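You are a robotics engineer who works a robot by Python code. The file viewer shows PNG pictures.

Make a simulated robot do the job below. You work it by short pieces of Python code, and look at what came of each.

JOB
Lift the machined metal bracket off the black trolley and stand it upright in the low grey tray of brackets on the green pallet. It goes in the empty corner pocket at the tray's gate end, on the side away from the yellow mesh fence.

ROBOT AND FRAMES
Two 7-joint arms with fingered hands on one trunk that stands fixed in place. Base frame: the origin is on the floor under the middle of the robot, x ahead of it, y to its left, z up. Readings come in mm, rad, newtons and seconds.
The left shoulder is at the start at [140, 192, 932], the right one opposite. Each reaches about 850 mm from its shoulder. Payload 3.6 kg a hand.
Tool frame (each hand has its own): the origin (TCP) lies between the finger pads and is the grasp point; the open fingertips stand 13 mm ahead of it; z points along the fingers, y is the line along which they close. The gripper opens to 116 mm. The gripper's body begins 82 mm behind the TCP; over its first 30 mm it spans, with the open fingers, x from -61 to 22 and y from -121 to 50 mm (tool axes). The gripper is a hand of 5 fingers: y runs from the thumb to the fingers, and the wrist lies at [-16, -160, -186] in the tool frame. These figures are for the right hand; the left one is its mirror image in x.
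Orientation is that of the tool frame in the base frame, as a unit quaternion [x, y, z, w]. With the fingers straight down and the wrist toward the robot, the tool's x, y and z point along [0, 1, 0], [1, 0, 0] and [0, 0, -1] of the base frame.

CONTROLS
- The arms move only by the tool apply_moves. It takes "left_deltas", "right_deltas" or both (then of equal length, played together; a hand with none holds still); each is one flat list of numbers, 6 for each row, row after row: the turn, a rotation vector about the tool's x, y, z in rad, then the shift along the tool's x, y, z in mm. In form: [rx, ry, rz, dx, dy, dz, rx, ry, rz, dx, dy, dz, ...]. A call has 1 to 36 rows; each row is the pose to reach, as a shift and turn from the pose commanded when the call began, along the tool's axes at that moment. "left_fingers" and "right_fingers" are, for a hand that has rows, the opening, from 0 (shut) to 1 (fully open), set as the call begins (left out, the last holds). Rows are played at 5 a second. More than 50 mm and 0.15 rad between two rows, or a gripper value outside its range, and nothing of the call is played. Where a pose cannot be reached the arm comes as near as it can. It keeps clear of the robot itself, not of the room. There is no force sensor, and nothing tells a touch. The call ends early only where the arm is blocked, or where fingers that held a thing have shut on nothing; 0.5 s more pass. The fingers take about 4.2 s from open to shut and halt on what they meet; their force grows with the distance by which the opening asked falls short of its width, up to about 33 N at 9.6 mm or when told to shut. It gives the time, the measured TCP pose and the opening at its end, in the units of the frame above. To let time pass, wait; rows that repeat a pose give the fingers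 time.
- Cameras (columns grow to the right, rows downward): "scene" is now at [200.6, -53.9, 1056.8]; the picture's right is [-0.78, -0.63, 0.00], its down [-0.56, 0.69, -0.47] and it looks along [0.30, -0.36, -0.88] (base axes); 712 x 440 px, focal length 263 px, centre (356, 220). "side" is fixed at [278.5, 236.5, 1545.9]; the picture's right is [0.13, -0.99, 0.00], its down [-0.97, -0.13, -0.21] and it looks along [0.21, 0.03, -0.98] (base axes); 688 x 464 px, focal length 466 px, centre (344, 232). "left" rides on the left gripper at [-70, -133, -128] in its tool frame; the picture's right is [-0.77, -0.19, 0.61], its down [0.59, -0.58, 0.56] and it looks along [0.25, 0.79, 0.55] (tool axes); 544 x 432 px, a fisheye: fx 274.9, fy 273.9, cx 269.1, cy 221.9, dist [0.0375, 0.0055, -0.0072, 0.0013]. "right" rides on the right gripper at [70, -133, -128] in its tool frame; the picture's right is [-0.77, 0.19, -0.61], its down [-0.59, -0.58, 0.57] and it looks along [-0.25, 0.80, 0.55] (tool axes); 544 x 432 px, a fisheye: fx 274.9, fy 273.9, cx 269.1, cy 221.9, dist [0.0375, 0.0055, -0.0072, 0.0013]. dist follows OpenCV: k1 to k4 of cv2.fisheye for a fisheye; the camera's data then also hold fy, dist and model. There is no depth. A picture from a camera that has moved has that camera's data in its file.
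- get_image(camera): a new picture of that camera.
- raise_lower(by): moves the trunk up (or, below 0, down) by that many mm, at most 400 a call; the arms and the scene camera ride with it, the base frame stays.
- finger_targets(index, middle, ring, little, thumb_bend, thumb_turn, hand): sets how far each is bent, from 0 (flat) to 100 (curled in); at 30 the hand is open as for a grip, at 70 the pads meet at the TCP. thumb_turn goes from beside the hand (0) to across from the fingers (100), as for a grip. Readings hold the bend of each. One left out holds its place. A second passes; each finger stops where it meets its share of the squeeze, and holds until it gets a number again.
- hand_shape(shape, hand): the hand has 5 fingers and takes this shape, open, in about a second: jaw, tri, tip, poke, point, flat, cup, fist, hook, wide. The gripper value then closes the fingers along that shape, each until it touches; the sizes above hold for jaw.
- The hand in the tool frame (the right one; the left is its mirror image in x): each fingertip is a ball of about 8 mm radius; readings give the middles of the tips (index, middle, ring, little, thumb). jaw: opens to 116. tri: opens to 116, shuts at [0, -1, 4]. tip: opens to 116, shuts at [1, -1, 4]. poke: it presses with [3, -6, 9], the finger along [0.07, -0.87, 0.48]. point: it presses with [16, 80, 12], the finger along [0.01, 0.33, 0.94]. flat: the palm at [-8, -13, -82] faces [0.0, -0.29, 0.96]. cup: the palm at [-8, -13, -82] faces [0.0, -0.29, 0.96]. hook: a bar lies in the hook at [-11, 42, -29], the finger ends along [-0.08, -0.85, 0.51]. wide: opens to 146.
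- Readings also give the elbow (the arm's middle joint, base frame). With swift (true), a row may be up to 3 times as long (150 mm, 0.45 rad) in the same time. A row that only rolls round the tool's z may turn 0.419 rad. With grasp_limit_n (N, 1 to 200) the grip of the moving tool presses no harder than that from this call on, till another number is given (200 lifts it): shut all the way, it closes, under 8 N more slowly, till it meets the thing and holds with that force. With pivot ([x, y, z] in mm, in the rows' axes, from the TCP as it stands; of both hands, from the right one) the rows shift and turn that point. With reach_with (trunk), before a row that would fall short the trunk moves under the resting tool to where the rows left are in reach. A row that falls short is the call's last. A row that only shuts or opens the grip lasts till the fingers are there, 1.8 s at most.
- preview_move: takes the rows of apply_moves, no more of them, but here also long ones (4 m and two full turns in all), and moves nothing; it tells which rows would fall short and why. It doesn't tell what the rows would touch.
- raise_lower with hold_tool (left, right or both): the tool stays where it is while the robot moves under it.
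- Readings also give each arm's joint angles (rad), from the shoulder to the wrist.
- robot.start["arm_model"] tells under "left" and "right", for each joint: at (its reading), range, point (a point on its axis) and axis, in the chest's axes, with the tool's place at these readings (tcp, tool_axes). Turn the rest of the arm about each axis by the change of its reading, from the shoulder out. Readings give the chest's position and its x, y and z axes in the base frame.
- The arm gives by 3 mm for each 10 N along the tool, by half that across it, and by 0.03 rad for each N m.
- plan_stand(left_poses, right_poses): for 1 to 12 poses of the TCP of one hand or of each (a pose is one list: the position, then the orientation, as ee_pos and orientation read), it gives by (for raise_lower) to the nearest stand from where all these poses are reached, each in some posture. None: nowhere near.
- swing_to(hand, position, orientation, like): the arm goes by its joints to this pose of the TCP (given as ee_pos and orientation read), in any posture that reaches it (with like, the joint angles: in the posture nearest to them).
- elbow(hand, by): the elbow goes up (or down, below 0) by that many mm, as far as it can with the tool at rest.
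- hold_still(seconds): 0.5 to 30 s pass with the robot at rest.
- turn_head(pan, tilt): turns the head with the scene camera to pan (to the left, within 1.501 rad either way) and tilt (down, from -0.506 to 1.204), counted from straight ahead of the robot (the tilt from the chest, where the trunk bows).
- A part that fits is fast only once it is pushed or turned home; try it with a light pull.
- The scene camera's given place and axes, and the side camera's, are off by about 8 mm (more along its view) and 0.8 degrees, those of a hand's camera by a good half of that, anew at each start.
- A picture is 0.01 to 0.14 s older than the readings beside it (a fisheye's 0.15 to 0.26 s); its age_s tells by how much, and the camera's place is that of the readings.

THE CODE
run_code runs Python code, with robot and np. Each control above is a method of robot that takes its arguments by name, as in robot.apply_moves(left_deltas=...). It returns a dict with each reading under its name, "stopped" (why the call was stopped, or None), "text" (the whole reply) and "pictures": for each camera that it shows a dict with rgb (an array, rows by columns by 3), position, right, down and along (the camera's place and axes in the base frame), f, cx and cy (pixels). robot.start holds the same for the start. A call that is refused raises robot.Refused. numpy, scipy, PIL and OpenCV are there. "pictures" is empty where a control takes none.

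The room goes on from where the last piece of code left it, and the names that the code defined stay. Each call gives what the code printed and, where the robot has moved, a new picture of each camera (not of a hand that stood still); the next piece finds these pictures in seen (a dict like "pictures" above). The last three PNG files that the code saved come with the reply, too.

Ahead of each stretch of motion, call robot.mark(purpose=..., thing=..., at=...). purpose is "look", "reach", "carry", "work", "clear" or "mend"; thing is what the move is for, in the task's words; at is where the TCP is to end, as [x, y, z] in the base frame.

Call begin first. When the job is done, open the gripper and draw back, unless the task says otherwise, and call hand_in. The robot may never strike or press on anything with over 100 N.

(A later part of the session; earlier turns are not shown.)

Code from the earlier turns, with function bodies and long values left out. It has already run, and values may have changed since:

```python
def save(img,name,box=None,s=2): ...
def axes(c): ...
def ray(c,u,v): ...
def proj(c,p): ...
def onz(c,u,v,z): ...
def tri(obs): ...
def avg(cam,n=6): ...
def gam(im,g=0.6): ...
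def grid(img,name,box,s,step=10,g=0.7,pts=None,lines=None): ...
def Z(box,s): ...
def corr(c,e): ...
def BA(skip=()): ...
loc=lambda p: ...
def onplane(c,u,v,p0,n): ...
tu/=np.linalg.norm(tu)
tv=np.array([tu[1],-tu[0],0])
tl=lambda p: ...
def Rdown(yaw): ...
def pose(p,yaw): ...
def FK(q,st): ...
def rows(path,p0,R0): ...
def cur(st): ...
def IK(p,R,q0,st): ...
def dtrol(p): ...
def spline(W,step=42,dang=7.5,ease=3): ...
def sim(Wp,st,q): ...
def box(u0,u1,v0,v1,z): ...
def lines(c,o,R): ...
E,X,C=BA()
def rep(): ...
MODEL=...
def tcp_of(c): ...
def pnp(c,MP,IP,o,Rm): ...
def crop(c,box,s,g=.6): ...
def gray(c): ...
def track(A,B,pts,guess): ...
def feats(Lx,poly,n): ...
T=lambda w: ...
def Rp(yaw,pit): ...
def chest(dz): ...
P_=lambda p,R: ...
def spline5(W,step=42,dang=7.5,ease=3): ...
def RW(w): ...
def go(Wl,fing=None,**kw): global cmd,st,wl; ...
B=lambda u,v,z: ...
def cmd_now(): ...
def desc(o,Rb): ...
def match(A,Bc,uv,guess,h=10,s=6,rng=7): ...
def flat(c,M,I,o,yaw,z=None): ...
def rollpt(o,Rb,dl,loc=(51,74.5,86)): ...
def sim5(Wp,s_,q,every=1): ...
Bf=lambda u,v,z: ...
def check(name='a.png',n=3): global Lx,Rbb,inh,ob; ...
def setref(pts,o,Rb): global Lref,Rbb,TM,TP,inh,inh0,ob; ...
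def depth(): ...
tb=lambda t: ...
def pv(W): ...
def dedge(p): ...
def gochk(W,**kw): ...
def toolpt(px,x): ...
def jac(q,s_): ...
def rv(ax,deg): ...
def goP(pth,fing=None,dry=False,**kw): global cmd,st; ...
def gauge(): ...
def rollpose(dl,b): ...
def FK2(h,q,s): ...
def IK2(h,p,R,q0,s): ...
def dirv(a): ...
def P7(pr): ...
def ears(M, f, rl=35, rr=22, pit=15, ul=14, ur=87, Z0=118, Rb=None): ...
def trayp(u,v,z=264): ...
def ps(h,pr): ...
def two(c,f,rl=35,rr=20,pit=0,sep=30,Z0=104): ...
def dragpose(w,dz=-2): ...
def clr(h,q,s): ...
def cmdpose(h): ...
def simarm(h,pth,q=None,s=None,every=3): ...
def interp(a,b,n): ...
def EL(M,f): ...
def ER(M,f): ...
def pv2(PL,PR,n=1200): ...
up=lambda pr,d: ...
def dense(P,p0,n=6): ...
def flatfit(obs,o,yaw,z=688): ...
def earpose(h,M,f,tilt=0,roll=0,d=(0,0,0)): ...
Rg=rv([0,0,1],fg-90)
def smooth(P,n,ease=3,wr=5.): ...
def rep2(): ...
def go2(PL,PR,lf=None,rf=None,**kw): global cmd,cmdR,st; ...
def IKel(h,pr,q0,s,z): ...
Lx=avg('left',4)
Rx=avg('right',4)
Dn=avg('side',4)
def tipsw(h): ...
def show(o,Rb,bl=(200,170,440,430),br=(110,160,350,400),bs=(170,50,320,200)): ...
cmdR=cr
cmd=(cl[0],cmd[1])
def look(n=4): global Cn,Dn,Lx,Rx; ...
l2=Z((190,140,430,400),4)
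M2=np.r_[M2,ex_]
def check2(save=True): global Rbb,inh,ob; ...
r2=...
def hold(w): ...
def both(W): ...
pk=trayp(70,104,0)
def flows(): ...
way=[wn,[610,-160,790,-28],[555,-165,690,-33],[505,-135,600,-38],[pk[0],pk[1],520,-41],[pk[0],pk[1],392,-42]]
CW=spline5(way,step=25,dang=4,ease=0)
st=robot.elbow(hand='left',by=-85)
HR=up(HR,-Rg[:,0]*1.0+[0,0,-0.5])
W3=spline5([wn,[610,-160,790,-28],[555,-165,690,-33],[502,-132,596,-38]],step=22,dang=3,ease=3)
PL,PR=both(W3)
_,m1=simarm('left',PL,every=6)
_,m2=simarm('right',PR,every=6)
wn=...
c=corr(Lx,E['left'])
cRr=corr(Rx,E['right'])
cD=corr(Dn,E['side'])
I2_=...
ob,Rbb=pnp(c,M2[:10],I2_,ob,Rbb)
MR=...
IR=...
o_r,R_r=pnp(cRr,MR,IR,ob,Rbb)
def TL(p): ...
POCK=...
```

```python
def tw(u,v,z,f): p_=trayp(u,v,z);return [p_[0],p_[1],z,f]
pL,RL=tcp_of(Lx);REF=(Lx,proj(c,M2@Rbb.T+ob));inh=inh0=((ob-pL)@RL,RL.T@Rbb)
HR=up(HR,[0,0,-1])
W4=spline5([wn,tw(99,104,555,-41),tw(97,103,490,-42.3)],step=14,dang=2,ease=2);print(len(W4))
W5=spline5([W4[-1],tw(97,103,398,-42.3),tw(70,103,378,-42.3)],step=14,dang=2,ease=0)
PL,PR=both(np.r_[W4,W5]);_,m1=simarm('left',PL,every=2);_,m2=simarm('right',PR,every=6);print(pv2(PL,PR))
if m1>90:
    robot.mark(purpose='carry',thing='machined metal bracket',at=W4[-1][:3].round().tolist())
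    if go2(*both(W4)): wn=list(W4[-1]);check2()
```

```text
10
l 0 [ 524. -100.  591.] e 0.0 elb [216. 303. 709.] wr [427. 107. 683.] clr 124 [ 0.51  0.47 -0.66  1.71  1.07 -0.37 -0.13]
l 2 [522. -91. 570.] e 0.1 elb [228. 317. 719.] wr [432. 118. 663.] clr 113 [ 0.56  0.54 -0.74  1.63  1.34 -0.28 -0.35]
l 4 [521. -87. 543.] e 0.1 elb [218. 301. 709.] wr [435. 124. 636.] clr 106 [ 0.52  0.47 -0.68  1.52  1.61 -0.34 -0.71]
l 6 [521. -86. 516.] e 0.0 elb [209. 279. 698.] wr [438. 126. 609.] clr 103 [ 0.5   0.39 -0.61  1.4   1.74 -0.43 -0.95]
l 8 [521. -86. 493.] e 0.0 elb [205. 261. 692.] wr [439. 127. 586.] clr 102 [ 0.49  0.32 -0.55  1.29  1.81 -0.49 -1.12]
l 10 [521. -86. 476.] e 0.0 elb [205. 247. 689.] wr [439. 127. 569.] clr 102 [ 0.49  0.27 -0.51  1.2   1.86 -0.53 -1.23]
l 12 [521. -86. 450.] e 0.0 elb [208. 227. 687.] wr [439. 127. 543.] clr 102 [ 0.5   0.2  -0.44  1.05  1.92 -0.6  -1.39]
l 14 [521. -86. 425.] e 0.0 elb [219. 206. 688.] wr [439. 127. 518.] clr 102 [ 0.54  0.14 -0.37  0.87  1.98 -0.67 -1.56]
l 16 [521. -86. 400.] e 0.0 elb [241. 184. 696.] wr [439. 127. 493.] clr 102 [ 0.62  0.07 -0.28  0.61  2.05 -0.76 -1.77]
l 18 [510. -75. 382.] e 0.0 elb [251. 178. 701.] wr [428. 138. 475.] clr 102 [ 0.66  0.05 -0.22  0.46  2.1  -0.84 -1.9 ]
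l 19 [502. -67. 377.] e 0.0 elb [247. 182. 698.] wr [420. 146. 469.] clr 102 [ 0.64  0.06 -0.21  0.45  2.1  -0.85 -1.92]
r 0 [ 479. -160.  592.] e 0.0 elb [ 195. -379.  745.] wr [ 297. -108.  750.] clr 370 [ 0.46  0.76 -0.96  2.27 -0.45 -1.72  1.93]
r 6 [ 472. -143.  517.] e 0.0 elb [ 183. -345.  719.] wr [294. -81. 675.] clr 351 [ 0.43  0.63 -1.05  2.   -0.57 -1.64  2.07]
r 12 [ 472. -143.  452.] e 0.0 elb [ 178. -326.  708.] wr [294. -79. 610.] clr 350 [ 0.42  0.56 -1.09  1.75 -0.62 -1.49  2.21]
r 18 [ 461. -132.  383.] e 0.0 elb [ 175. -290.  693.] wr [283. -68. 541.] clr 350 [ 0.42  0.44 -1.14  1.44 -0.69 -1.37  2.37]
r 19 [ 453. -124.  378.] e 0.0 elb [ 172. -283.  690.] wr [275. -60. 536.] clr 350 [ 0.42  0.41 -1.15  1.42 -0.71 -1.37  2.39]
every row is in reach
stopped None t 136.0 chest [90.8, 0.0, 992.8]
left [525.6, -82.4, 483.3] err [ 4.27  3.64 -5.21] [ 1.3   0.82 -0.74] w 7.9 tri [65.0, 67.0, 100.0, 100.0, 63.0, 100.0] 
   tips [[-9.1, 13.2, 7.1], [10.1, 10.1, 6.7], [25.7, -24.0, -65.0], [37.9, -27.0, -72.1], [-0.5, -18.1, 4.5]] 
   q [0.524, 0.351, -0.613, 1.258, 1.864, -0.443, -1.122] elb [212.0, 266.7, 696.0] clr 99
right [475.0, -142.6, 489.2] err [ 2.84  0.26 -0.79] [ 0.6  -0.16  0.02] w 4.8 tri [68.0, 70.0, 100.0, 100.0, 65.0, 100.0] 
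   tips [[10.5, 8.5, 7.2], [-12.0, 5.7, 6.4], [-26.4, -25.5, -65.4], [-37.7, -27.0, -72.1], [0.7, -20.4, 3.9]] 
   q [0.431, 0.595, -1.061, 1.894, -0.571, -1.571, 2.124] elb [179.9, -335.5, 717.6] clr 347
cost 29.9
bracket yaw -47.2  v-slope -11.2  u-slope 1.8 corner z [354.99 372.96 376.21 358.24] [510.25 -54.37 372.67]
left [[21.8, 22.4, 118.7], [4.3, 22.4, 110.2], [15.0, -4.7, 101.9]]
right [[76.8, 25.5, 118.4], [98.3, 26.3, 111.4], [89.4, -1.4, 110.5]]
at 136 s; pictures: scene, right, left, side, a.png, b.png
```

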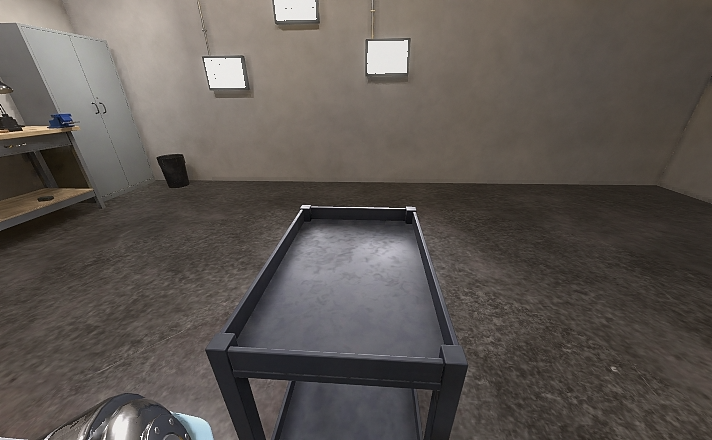

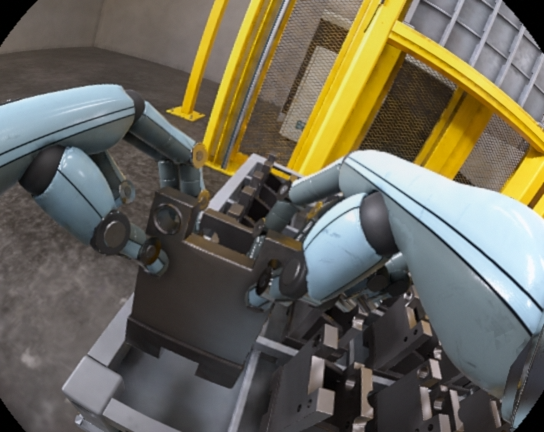

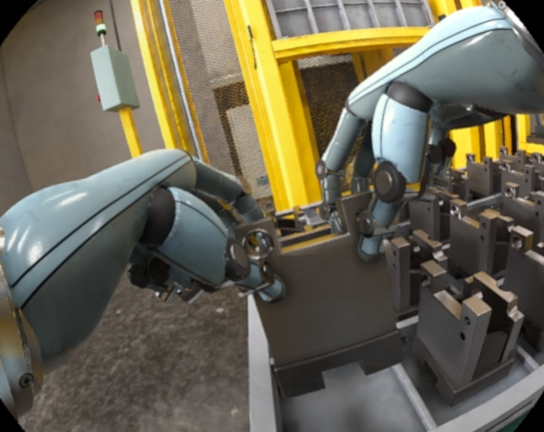

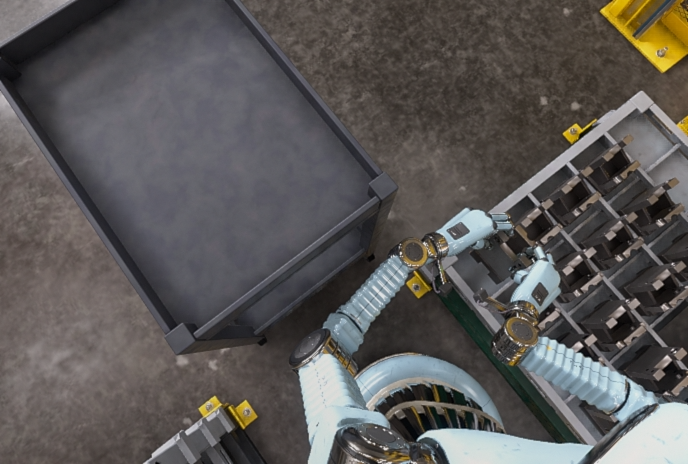

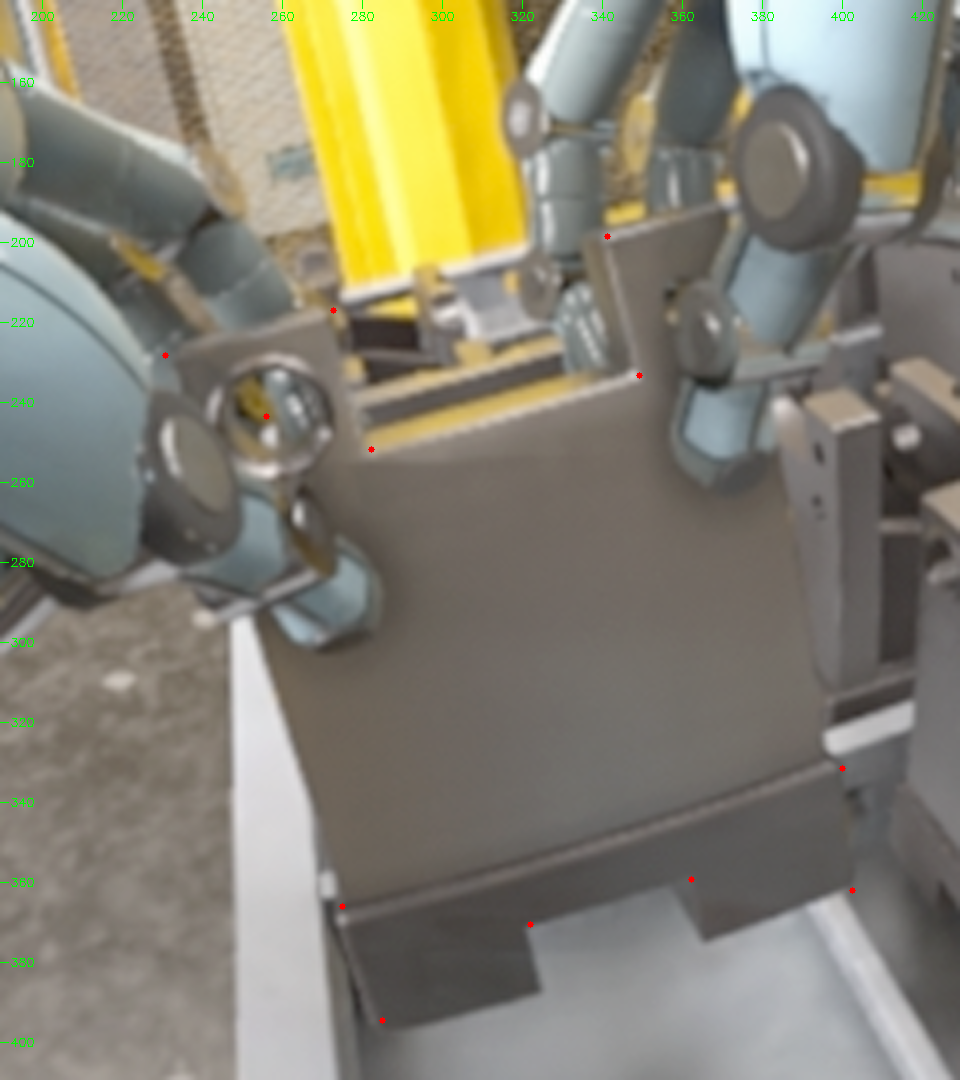

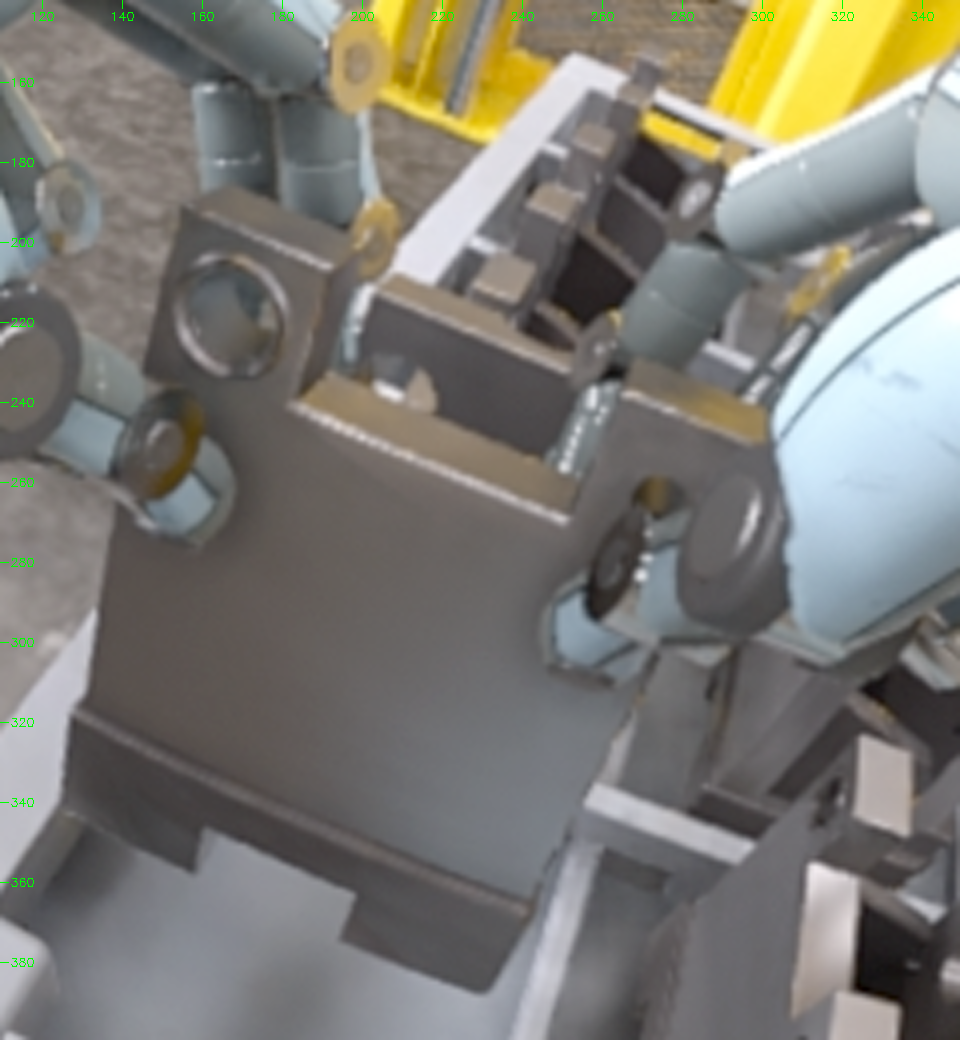

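```python
HR=up(HR,[0,0,-1.5]);f_=-41.8
W5=list(spline5([wn,tw(95,104,404,f_)],step=14,dang=2,ease=2))+[tw(95,104,401,f_),tw(94.5,104,398,f_),tw(92,104,395.5,f_),tw(88,104,393,f_),tw(84,104,391,f_),tw(80,104,389,f_)]
PL,PR=both(W5);_,m1=simarm('left',PL,every=5)
if m1>90:
    robot.mark(purpose='carry',thing='machined metal bracket',at=np.round(tw(70,104,381,f_)[:3]).tolist())
    if go2(PL,PR): wn=list(W5[-1]);check2();grid(Dn['rgb'],'c.png',(400,180,620,350),5,20,g=0.7);print([TL(ob+Rbb@m_).round().tolist() for m_ in MODEL[5]])
```

```text
l 0 [521. -86. 484.] e 0.0 elb [210. 260. 694.] wr [439. 127. 577.] clr 102 [ 0.5   0.32 -0.57  1.24  1.9  -0.48 -1.2 ]
l 5 [520. -85. 427.] e 0.0 elb [217. 212. 689.] wr [436. 127. 520.] clr 104 [ 0.54  0.16 -0.41  0.89  2.03 -0.64 -1.57]
l 10 [519. -85. 397.] e 0.0 elb [241. 184. 698.] wr [434. 127. 489.] clr 105 [ 0.63  0.07 -0.3   0.59  2.11 -0.76 -1.8 ]
l 14 [508. -75. 388.] e 0.0 elb [237. 187. 696.] wr [424. 137. 480.] clr 105 [ 0.61  0.08 -0.29  0.56  2.12 -0.79 -1.85]
stopped None t 139.4 chest [89.2, -0.1, 993.5]
left [510.3, -72.2, 385.5] err [ 1.94  2.3  -2.01] [ 1.41  0.8  -0.54] w 7.8 tri [65.0, 68.0, 100.0, 100.0, 63.0, 100.0] 
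   tips [[-9.1, 13.2, 7.1], [9.3, 10.1, 5.9], [25.7, -24.0, -65.0], [37.9, -27.0, -72.1], [-0.5, -18.1, 4.5]] 
   q [0.597, 0.089, -0.302, 0.609, 2.086, -0.745, -1.798] elb [230.6, 188.9, 694.5] clr 105
right [460.2, -131.1, 388.3] err [0.51 0.65 0.81] [0.16 0.18 0.42] w 4.8 tri [68.0, 70.0, 100.0, 100.0, 65.0, 100.0] 
   tips [[10.5, 8.5, 7.2], [-12.0, 5.7, 6.4], [-26.4, -25.5, -65.4], [-37.7, -27.0, -72.1], [0.7, -20.4, 3.9]] 
   q [0.422, 0.445, -1.14, 1.466, -0.684, -1.37, 2.36] elb [172.1, -290.8, 693.7] clr 352
cost 29.8
bracket yaw -37.8  v-slope -4.6  u-slope -2.2 corner z [267.95 275.31 271.4  264.04] [503.15 -42.46 275.19]
left [[26.9, 27.2, 116.1], [10.3, 28.4, 107.6], [16.5, -0.3, 102.0]]
right [[80.4, 21.2, 115.5], [102.1, 17.9, 109.6], [88.8, -8.0, 111.2]]
[[141.0, 36.0, 268.0], [49.0, 47.0, 275.0], [62.0, 148.0, 271.0], [153.0, 137.0, 264.0]]
at 141 s; pictures: scene, right, left, side, a.png, b.png, c.png
```

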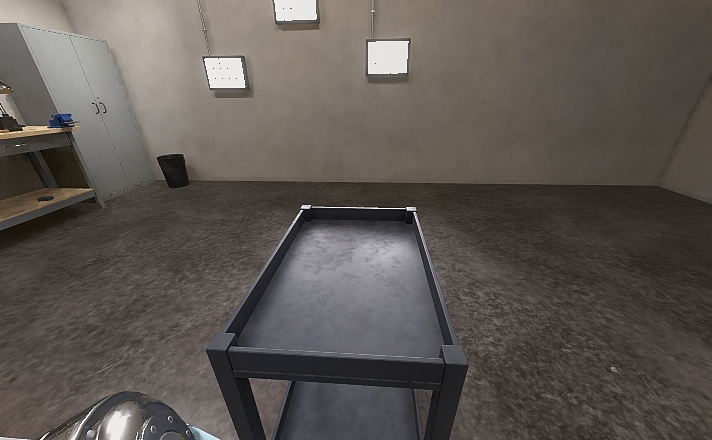

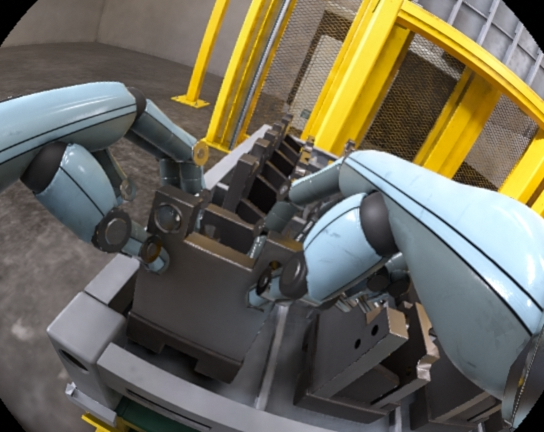

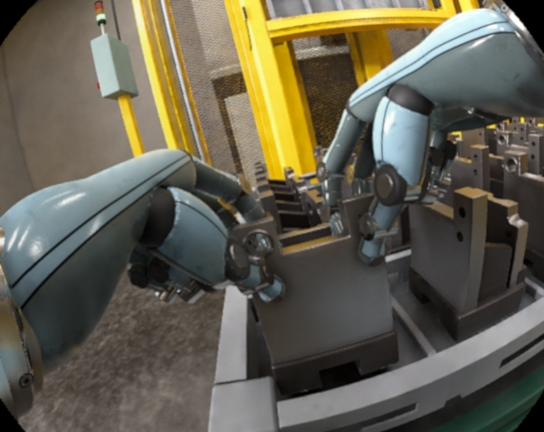

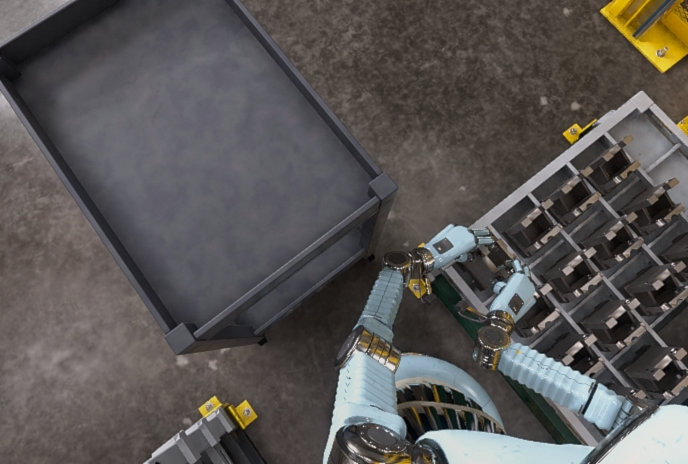

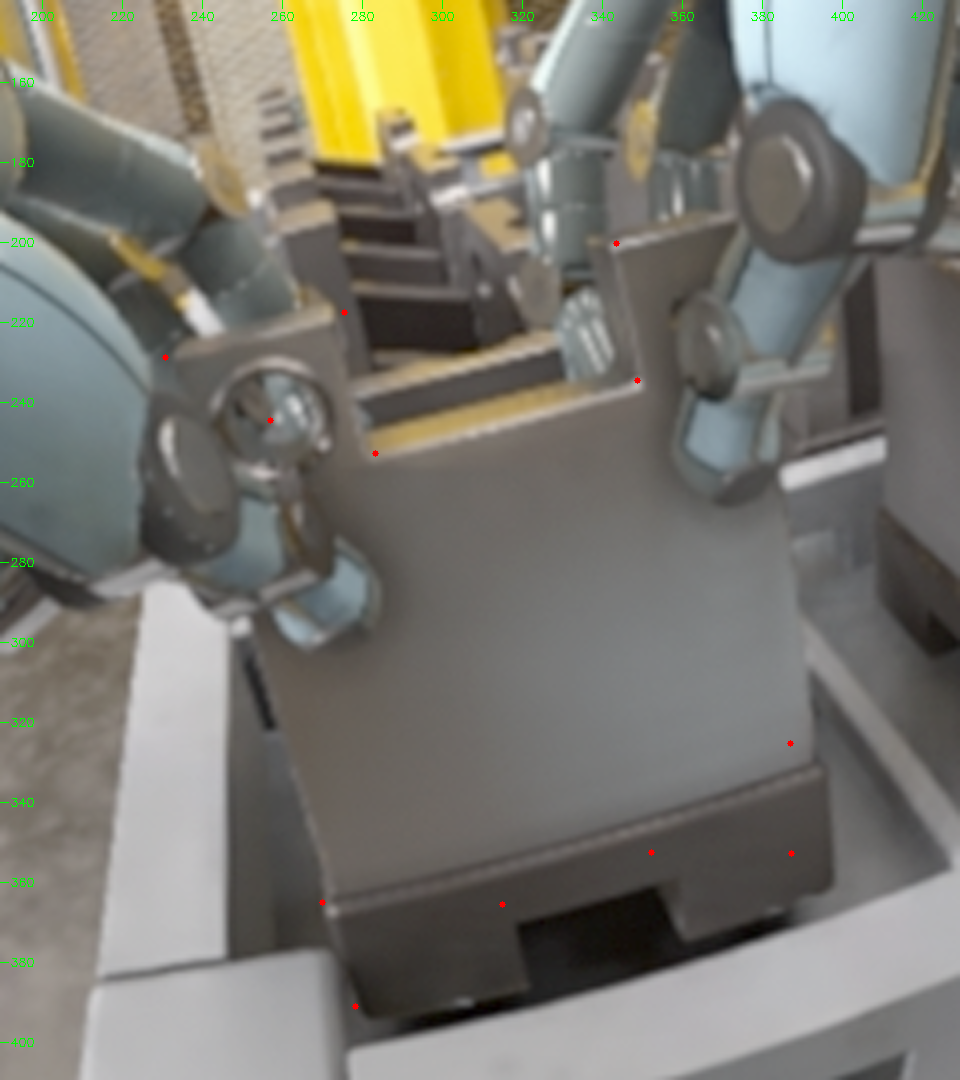

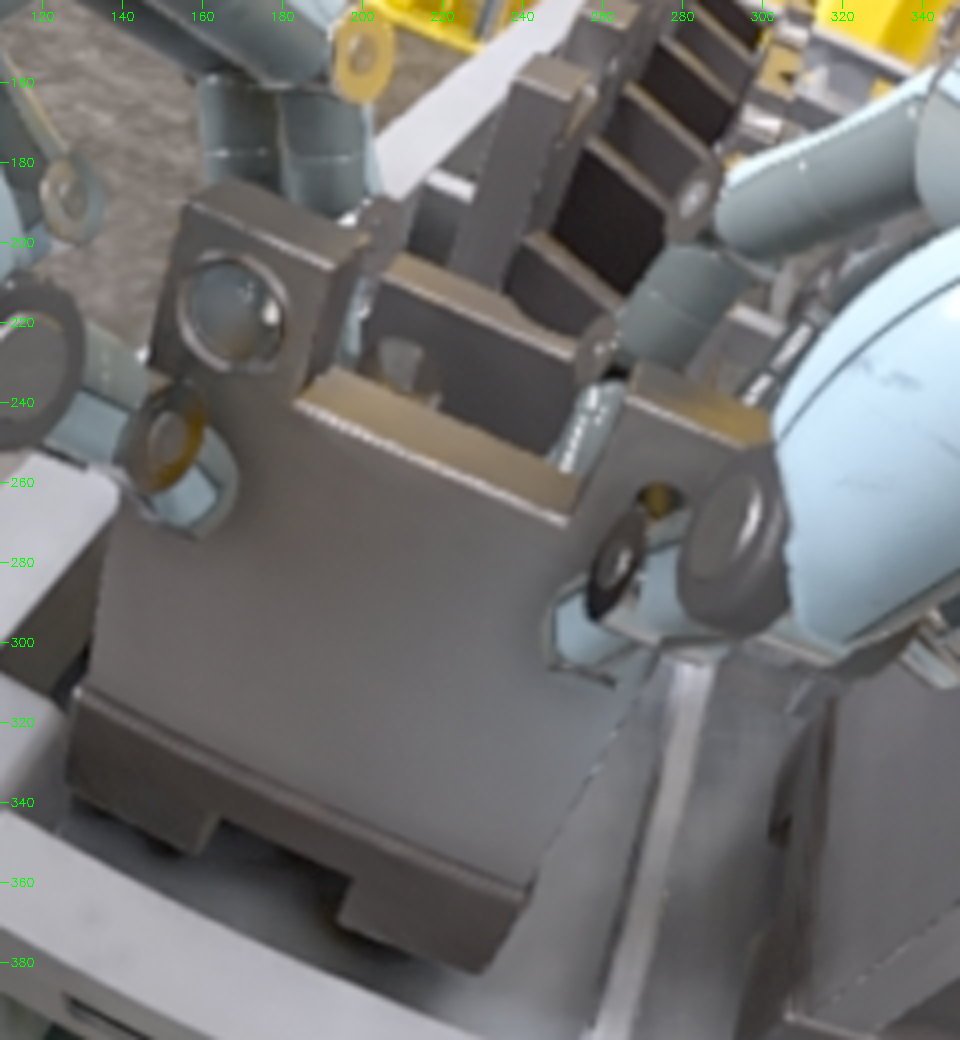

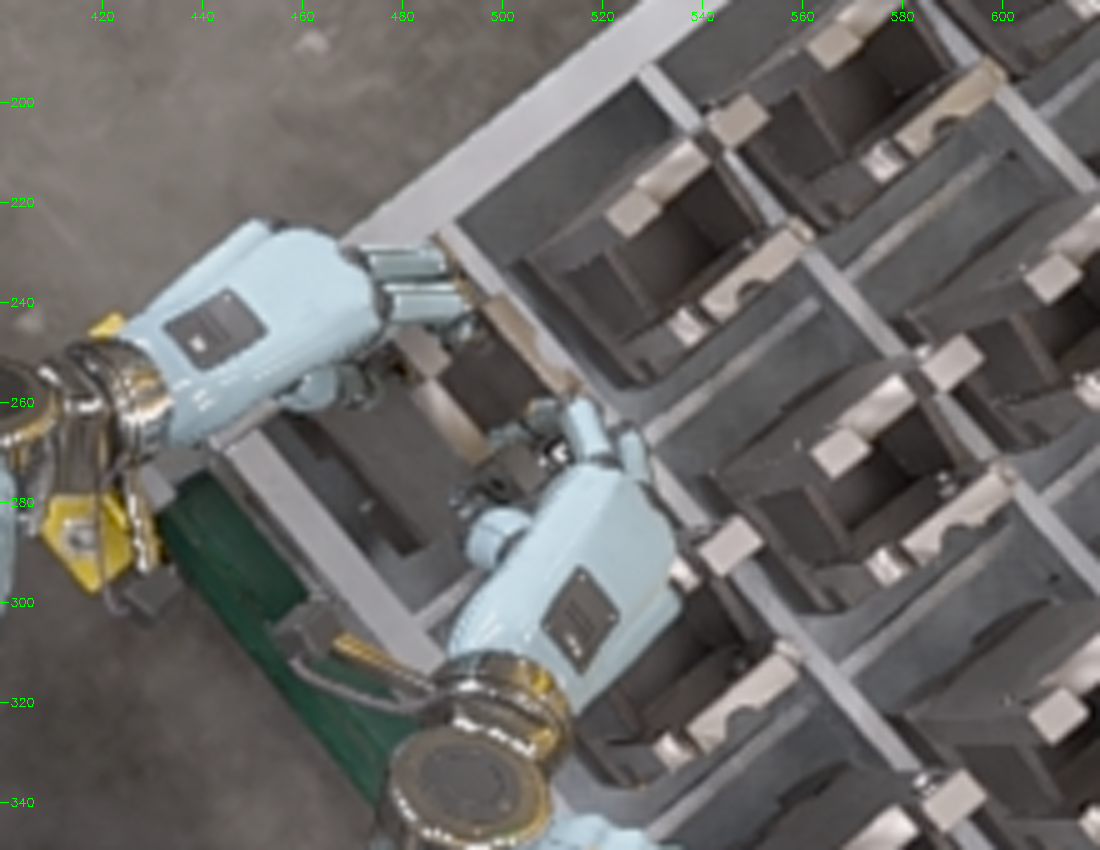

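```python
c=corr(Lx,E['left']);cRr=corr(Rx,E['right']);cD=corr(Dn,E['side'])
I2_=np.array([l2(*p_) for p_ in [(174,358),(333,319),(366,461),(639,391),(617,248),(331,911),(824,769),(367,1019),(834,886),(274,420)]])
ob,Rbb=pnp(c,M2[:10],I2_,ob,Rbb);desc(ob,Rbb)
IR=np.array([r2(*p_) for p_ in [(187,203),(334,268),(300,403),(570,521),(627,396),(78,692),(530,892),(68,781),(484,976),(233,313)]])
o_r,R_r=pnp(cRr,MR,IR,ob,Rbb);desc(o_r,R_r)
for o_,R_ in ((ob,Rbb),(o_r,R_r)): print([TL(o_+R_@m_).round().tolist() for m_ in MODEL[5]])
print('post inner corner',TL(onz(c,*l2(335,950),303)),TL(onz(cRr,*r2(62,706),303)))
print('rim inner',TL(onz(c,*l2(227,900),303)),TL(onz(c,*l2(700,955),303)),'low divider',TL(onz(c,*l2(900,800),283)),TL(onz(cRr,*r2(630,900),283)))
grid(Lx['rgb'],'a.png',(190,170,544,432),3,20,g=0.6,lines=[proj(c,np.array(l_)) for l_ in POCK])
grid(Rx['rgb'],'b.png',(30,170,450,432),3,20,g=0.6,lines=[proj(cRr,np.array(l_)) for l_ in POCK])
print(robot.get_image(camera='side')['text'],tcp_of(Lx)[0])
```

```text
rms 0.91
bracket yaw -44.4  v-slope -9.4  u-slope -0.3 corner z [258.16 273.25 272.76 257.67] [499.31 -42.18 273.01]
rms 0.84
bracket yaw -43.6  v-slope -10.5  u-slope 0.1 corner z [263.11 279.97 280.18 263.32] [497.44 -44.48 279.7 ]
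[[137.0, 49.0, 258.0], [46.0, 50.0, 273.0], [47.0, 151.0, 273.0], [139.0, 150.0, 258.0]]
[[137.0, 50.0, 263.0], [46.0, 53.0, 280.0], [49.0, 154.0, 280.0], [140.0, 152.0, 263.0]]
post inner corner [ 42.75  49.03 303.  ] [ 51.94  47.68 303.  ]
rim inner [ 61.6   27.43 303.  ] [ 20.41 113.56 303.  ] low divider [ 56.02 172.31 283.  ] [ 79.75 182.67 283.  ]
taken [510.94 -72.19 383.17]
at 141 s; pictures: a.png, b.png
```

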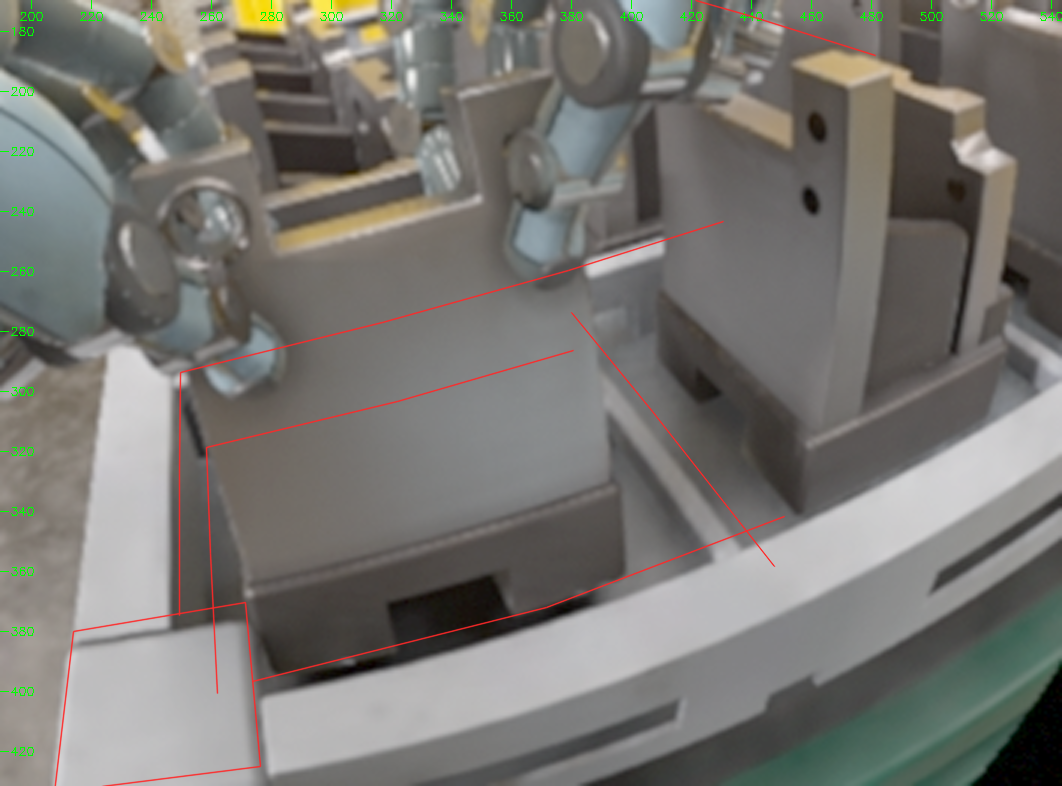

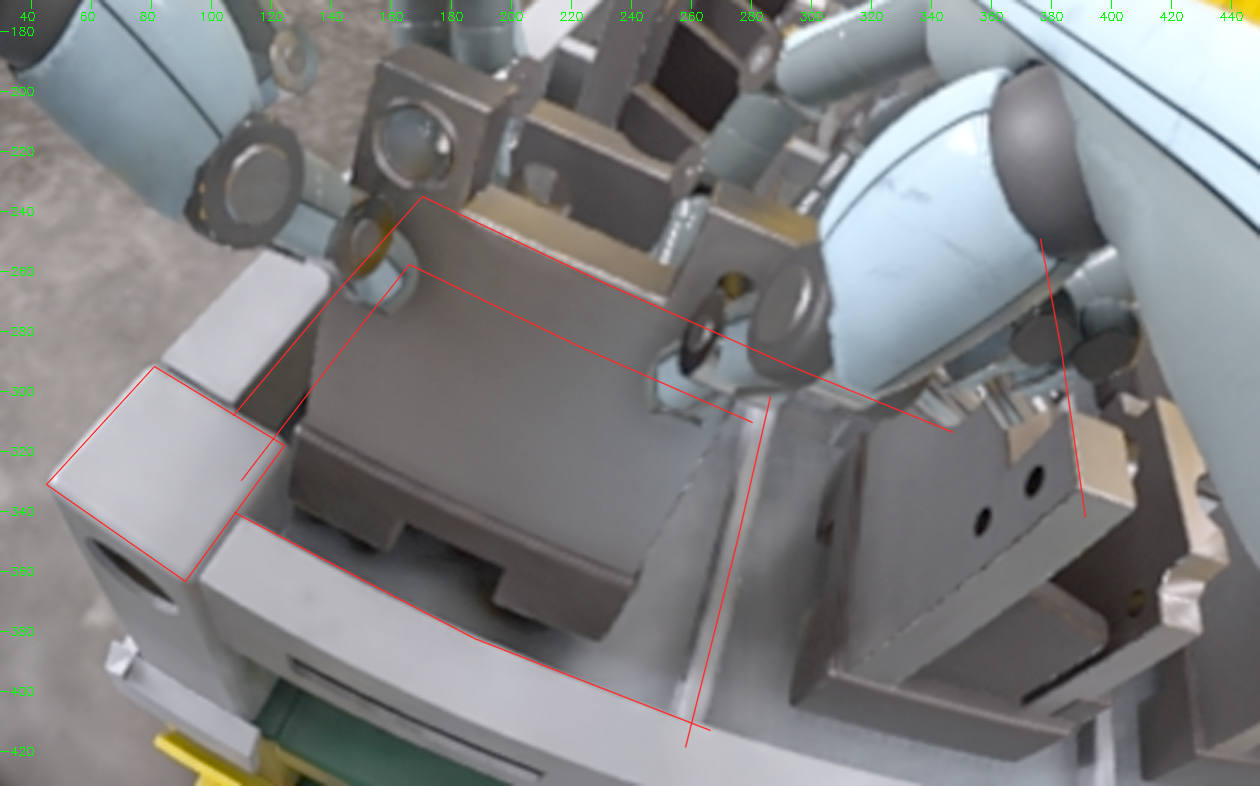

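```python
W6=[tw(80,105.5,388.5,f_),tw(78,107,387,f_),tw(74.5,107,385,f_),tw(71,107,382.7,f_),tw(67.5,107,380.3,f_),tw(64,107,378,f_),tw(61.5,107,376,f_),tw(61,107,374.5,f_)]
PL,PR=both(W6);_,m1=simarm('left',PL,every=7)
robot.mark(purpose='carry',thing='machined metal bracket',at=np.round(W6[-1][:3]).tolist())
if m1>90 and go2(PL,PR):
    wn=list(W6[-1]);look()
    grid(Lx['rgb'],'a.png',(190,140,430,410),4,20,g=0.6);grid(Rx['rgb'],'b.png',(110,140,350,400),4,20,g=0.6);grid(Dn['rgb'],'c.png',(400,180,620,350),5,20,g=0.7)
```

```text
l 0 [507. -76. 387.] e 0.0 elb [238. 185. 698.] wr [423. 136. 480.] clr 106 [ 0.62  0.07 -0.27  0.54  2.12 -0.79 -1.86]
l 7 [493. -63. 373.] e 0.0 elb [239. 185. 698.] wr [408. 149. 466.] clr 108 [ 0.62  0.07 -0.24  0.45  2.14 -0.85 -1.94]
stopped None t 142.4 chest [89.0, 0.1, 992.7]
left [494.4, -61.1, 372.8] err [ 1.59  2.08 -0.21] [ 0.83  0.73 -0.23] w 7.8 tri [67.0, 68.0, 100.0, 100.0, 67.0, 100.0] 
   tips [[-8.4, 12.0, 5.2], [10.4, 9.8, 5.0], [25.7, -24.0, -65.0], [37.9, -27.0, -72.1], [-0.2, -17.4, 5.5]] 
   q [0.595, 0.084, -0.255, 0.529, 2.112, -0.813, -1.888] elb [229.0, 190.5, 695.0] clr 105
right [444.1, -116.8, 376.1] err [-0.04  3.62  3.11] [-0.23  0.38 -0.05] w 5.1 tri [70.0, 71.0, 100.0, 100.0, 65.0, 100.0] 
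   tips [[9.8, 7.2, 5.4], [-12.2, 6.2, 4.9], [-26.4, -25.5, -65.4], [-37.7, -27.0, -72.1], [-0.5, -20.1, 4.4]] 
   q [0.405, 0.394, -1.161, 1.407, -0.731, -1.37, 2.396] elb [164.6, -276.1, 689.2] clr 353
at 144 s; pictures: scene, right, left, side, a.png, b.png, c.png
```

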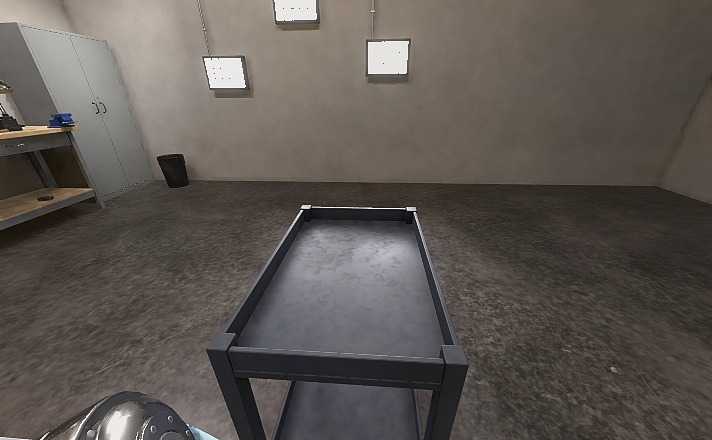

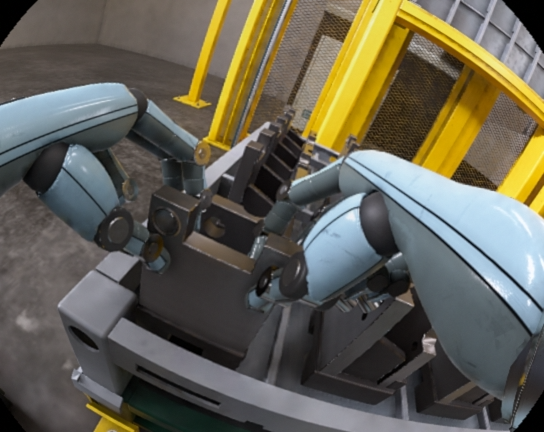

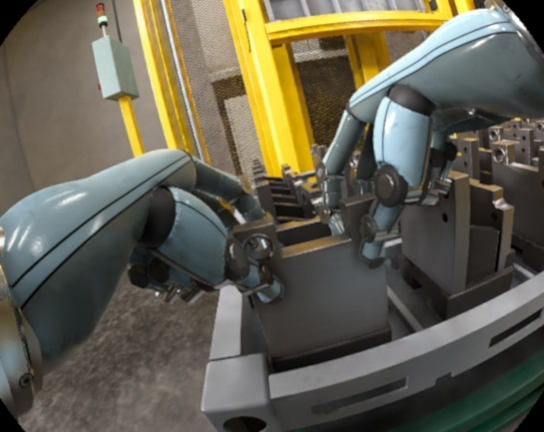

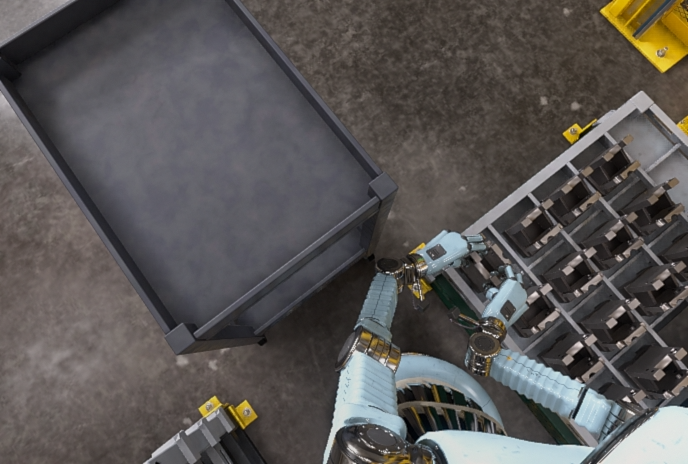

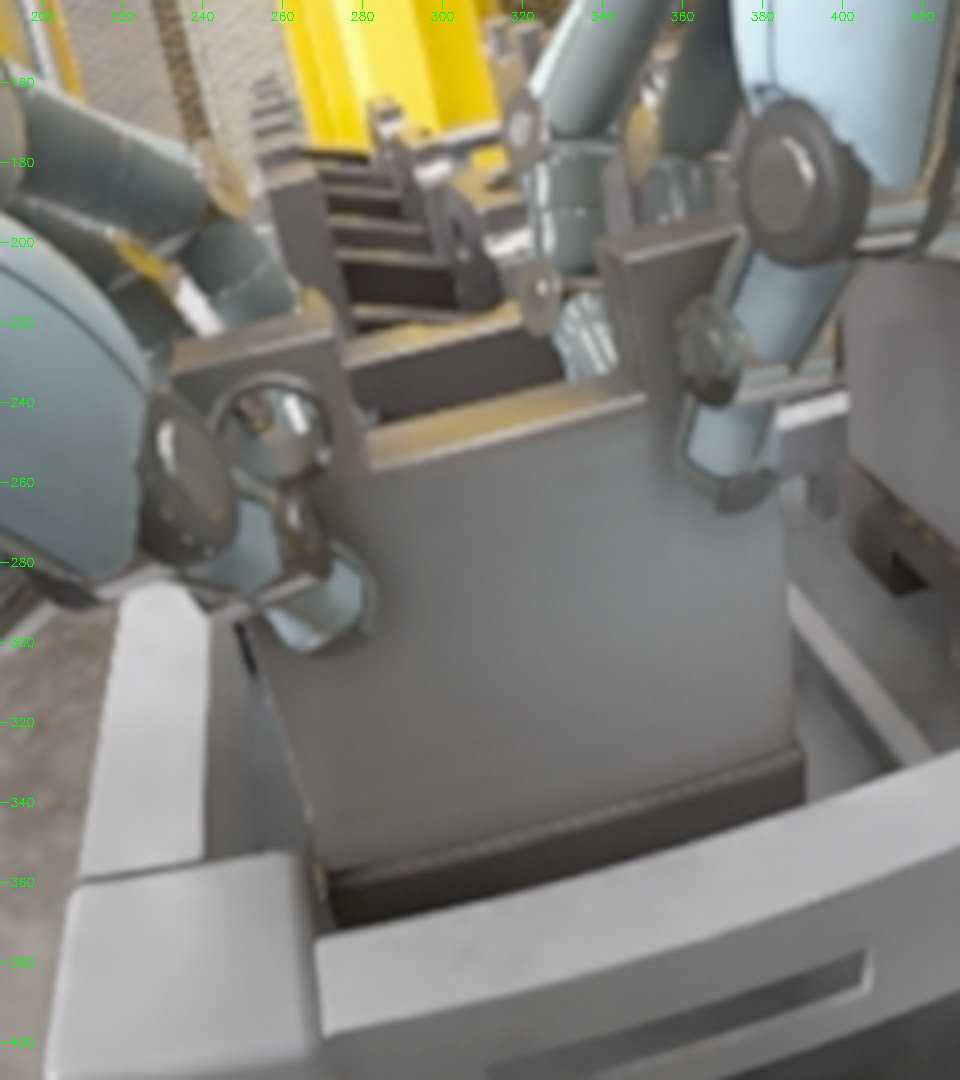

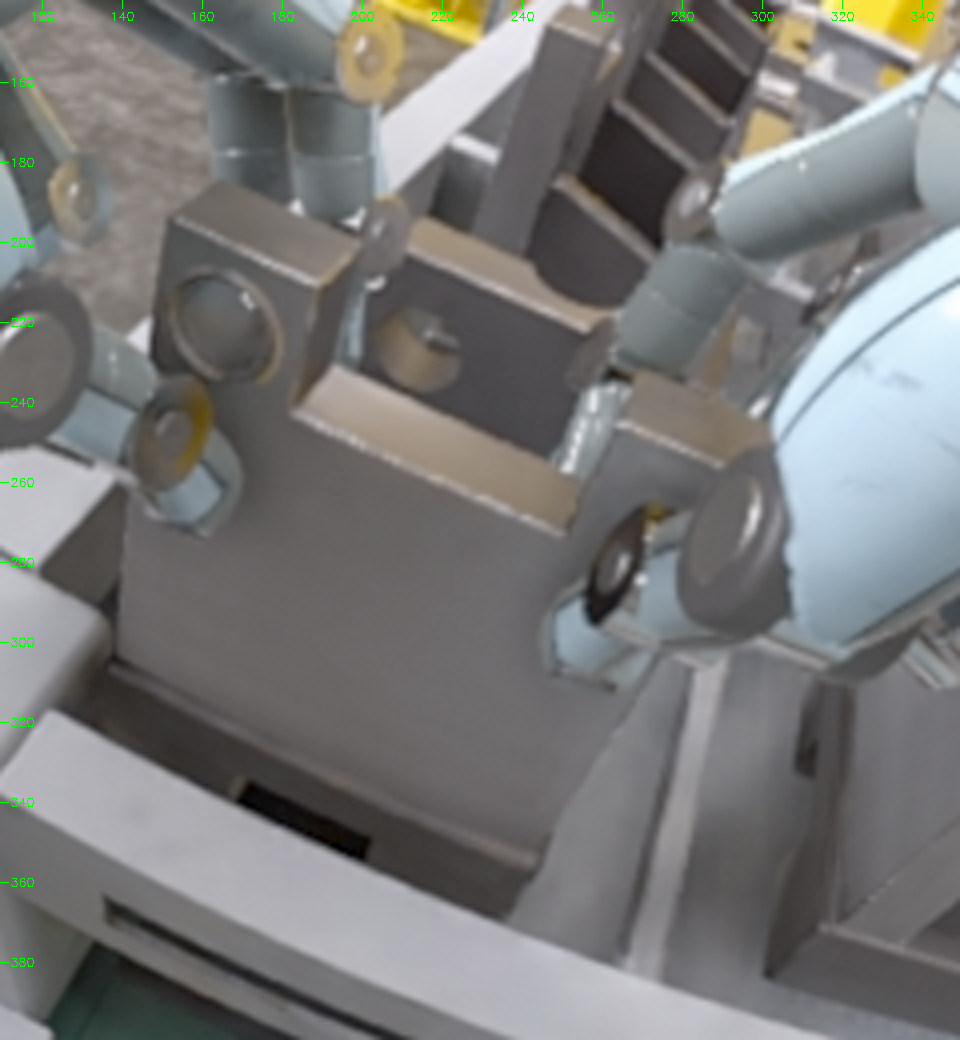

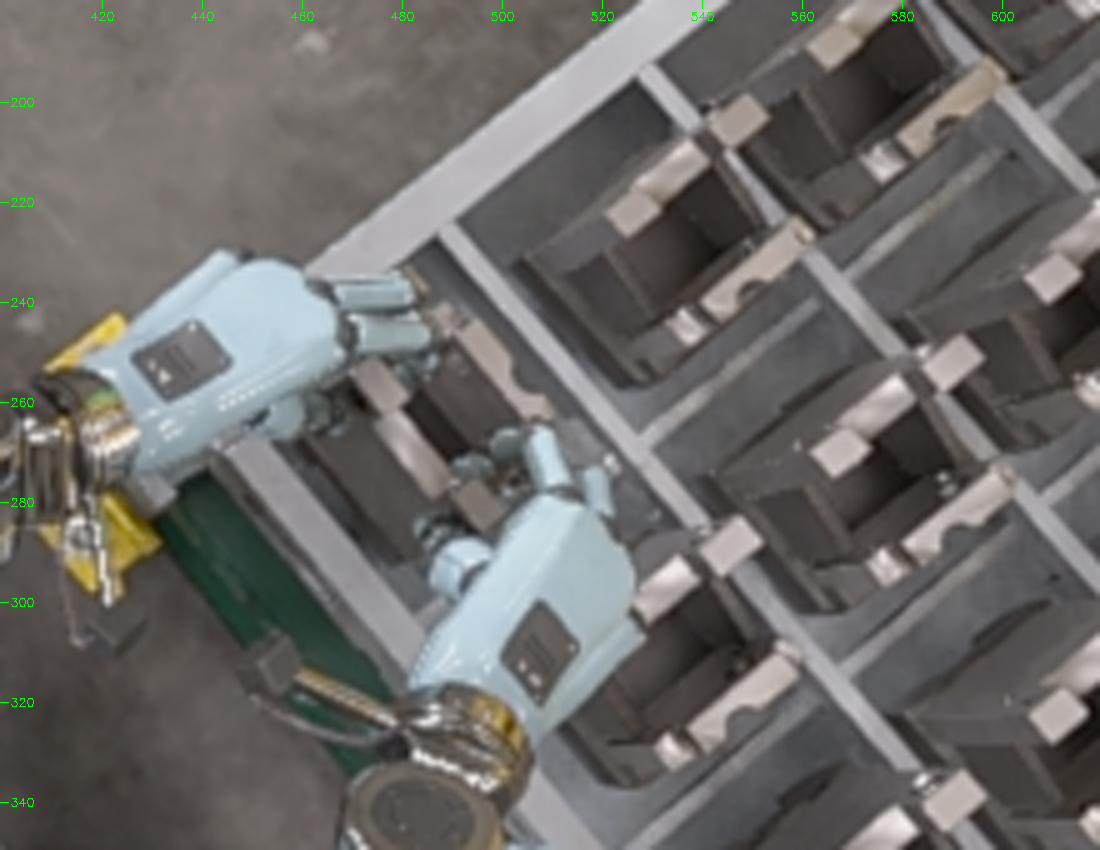

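```python
c=corr(Lx,E['left']);cRr=corr(Rx,E['right'])
k_=[0,1,2,3,4,5,6,9]
I2_=np.array([l2(*p_) for p_ in [(170,374),(334,333),(371,472),(648,400),(626,259),(325,880),(803,752),(272,428)]])
ob,Rbb=pnp(c,M2[k_],I2_,ob,Rbb);desc(ob,Rbb)
IR=np.array([r2(*p_) for p_ in [(168,217),(320,285),(295,411),(564,533),(616,422),(113,663),(538,865),(226,327)]])
o_r,R_r=pnp(cRr,MR[k_],IR,ob,Rbb);desc(o_r,R_r)
for o_,R_ in ((ob,Rbb),(o_r,R_r)): print([TL(o_+R_@m_).round().tolist() for m_ in MODEL[5]])
F=dirv(-44);Ls=dirv(46)
PL=[up(cmd,[0,0,1])]+[up(cmd,[0,0,2])]*3+smooth([up(cmd,[0,0,2]),up(cmd,Ls*2+[0,0,35]),up(cmd,F*4+Ls*4+[0,0,70]),up(cmd,F*25+Ls*4+[0,0,150])],9,ease=2)
PR=[up(cmdR,[0,0,1])]+[up(cmdR,[0,0,3])]*3+smooth([up(cmdR,[0,0,3]),up(cmdR,[0,0,37]),up(cmdR,F*4-Ls*4+[0,0,72]),up(cmdR,F*30-Ls*30+[0,0,160])],9,ease=2)
print(pv2(PL,PR));simarm('left',PL,every=2);simarm('right',PR,every=6)
```

```text
rms 0.88
bracket yaw -45.3  v-slope -0.6  u-slope -0.2 corner z [259.24 260.25 259.83 258.81] [495.75 -41.87 260.24]
rms 0.65
bracket yaw -45.2  v-slope -2.2  u-slope 0.6 corner z [261.43 264.99 266.06 262.5 ] [494.49 -43.36 264.93]
[[136.0, 52.0, 259.0], [43.0, 52.0, 260.0], [43.0, 154.0, 260.0], [135.0, 154.0, 259.0]]
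[[136.0, 54.0, 261.0], [44.0, 54.0, 265.0], [43.0, 156.0, 266.0], [136.0, 156.0, 262.0]]
every row is in reach
l 0 [493. -63. 374.] e 0.0 elb [235. 187. 696.] wr [408. 149. 467.] clr 108 [ 0.61  0.07 -0.24  0.49  2.13 -0.84 -1.92]
l 2 [493. -63. 375.] e 0.0 elb [233. 188. 695.] wr [408. 149. 468.] clr 108 [ 0.6   0.07 -0.24  0.51  2.12 -0.83 -1.91]
l 4 [493. -63. 382.] e 0.0 elb [221. 196. 690.] wr [409. 149. 475.] clr 107 [ 0.56  0.1  -0.28  0.61  2.1  -0.8  -1.84]
l 6 [495. -62. 418.] e 0.0 elb [192. 227. 684.] wr [411. 150. 511.] clr 105 [ 0.46  0.19 -0.39  0.95  2.01 -0.67 -1.58]
l 8 [501. -65. 461.] e 0.0 elb [185. 257. 687.] wr [417. 147. 554.] clr 103 [ 0.43  0.29 -0.49  1.2   1.93 -0.56 -1.33]
l 10 [509. -72. 503.] e 0.0 elb [195. 283. 697.] wr [425. 140. 595.] clr 103 [ 0.46  0.39 -0.59  1.38  1.82 -0.45 -1.07]
l 12 [514. -78. 523.] e 0.0 elb [205. 295. 704.] wr [429. 134. 616.] clr 103 [ 0.49  0.44 -0.64  1.45  1.75 -0.39 -0.92]
r 0 [ 444. -120.  374.] e 0.0 elb [ 165. -279.  689.] wr [265. -59. 532.] clr 356 [ 0.4   0.4  -1.16  1.4  -0.73 -1.37  2.4 ]
r 6 [ 444. -122.  423.] e 0.0 elb [ 162. -304.  697.] wr [265. -60. 581.] clr 356 [ 0.39  0.48 -1.14  1.64 -0.69 -1.47  2.27]
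r 12 [ 445. -163.  533.] e 0.0 elb [ 160. -367.  730.] wr [ 266. -101.  691.] clr 385 [ 0.36  0.7  -1.04  2.12 -0.59 -1.66  2.07]
at 148 s; pictures: scene, side
```

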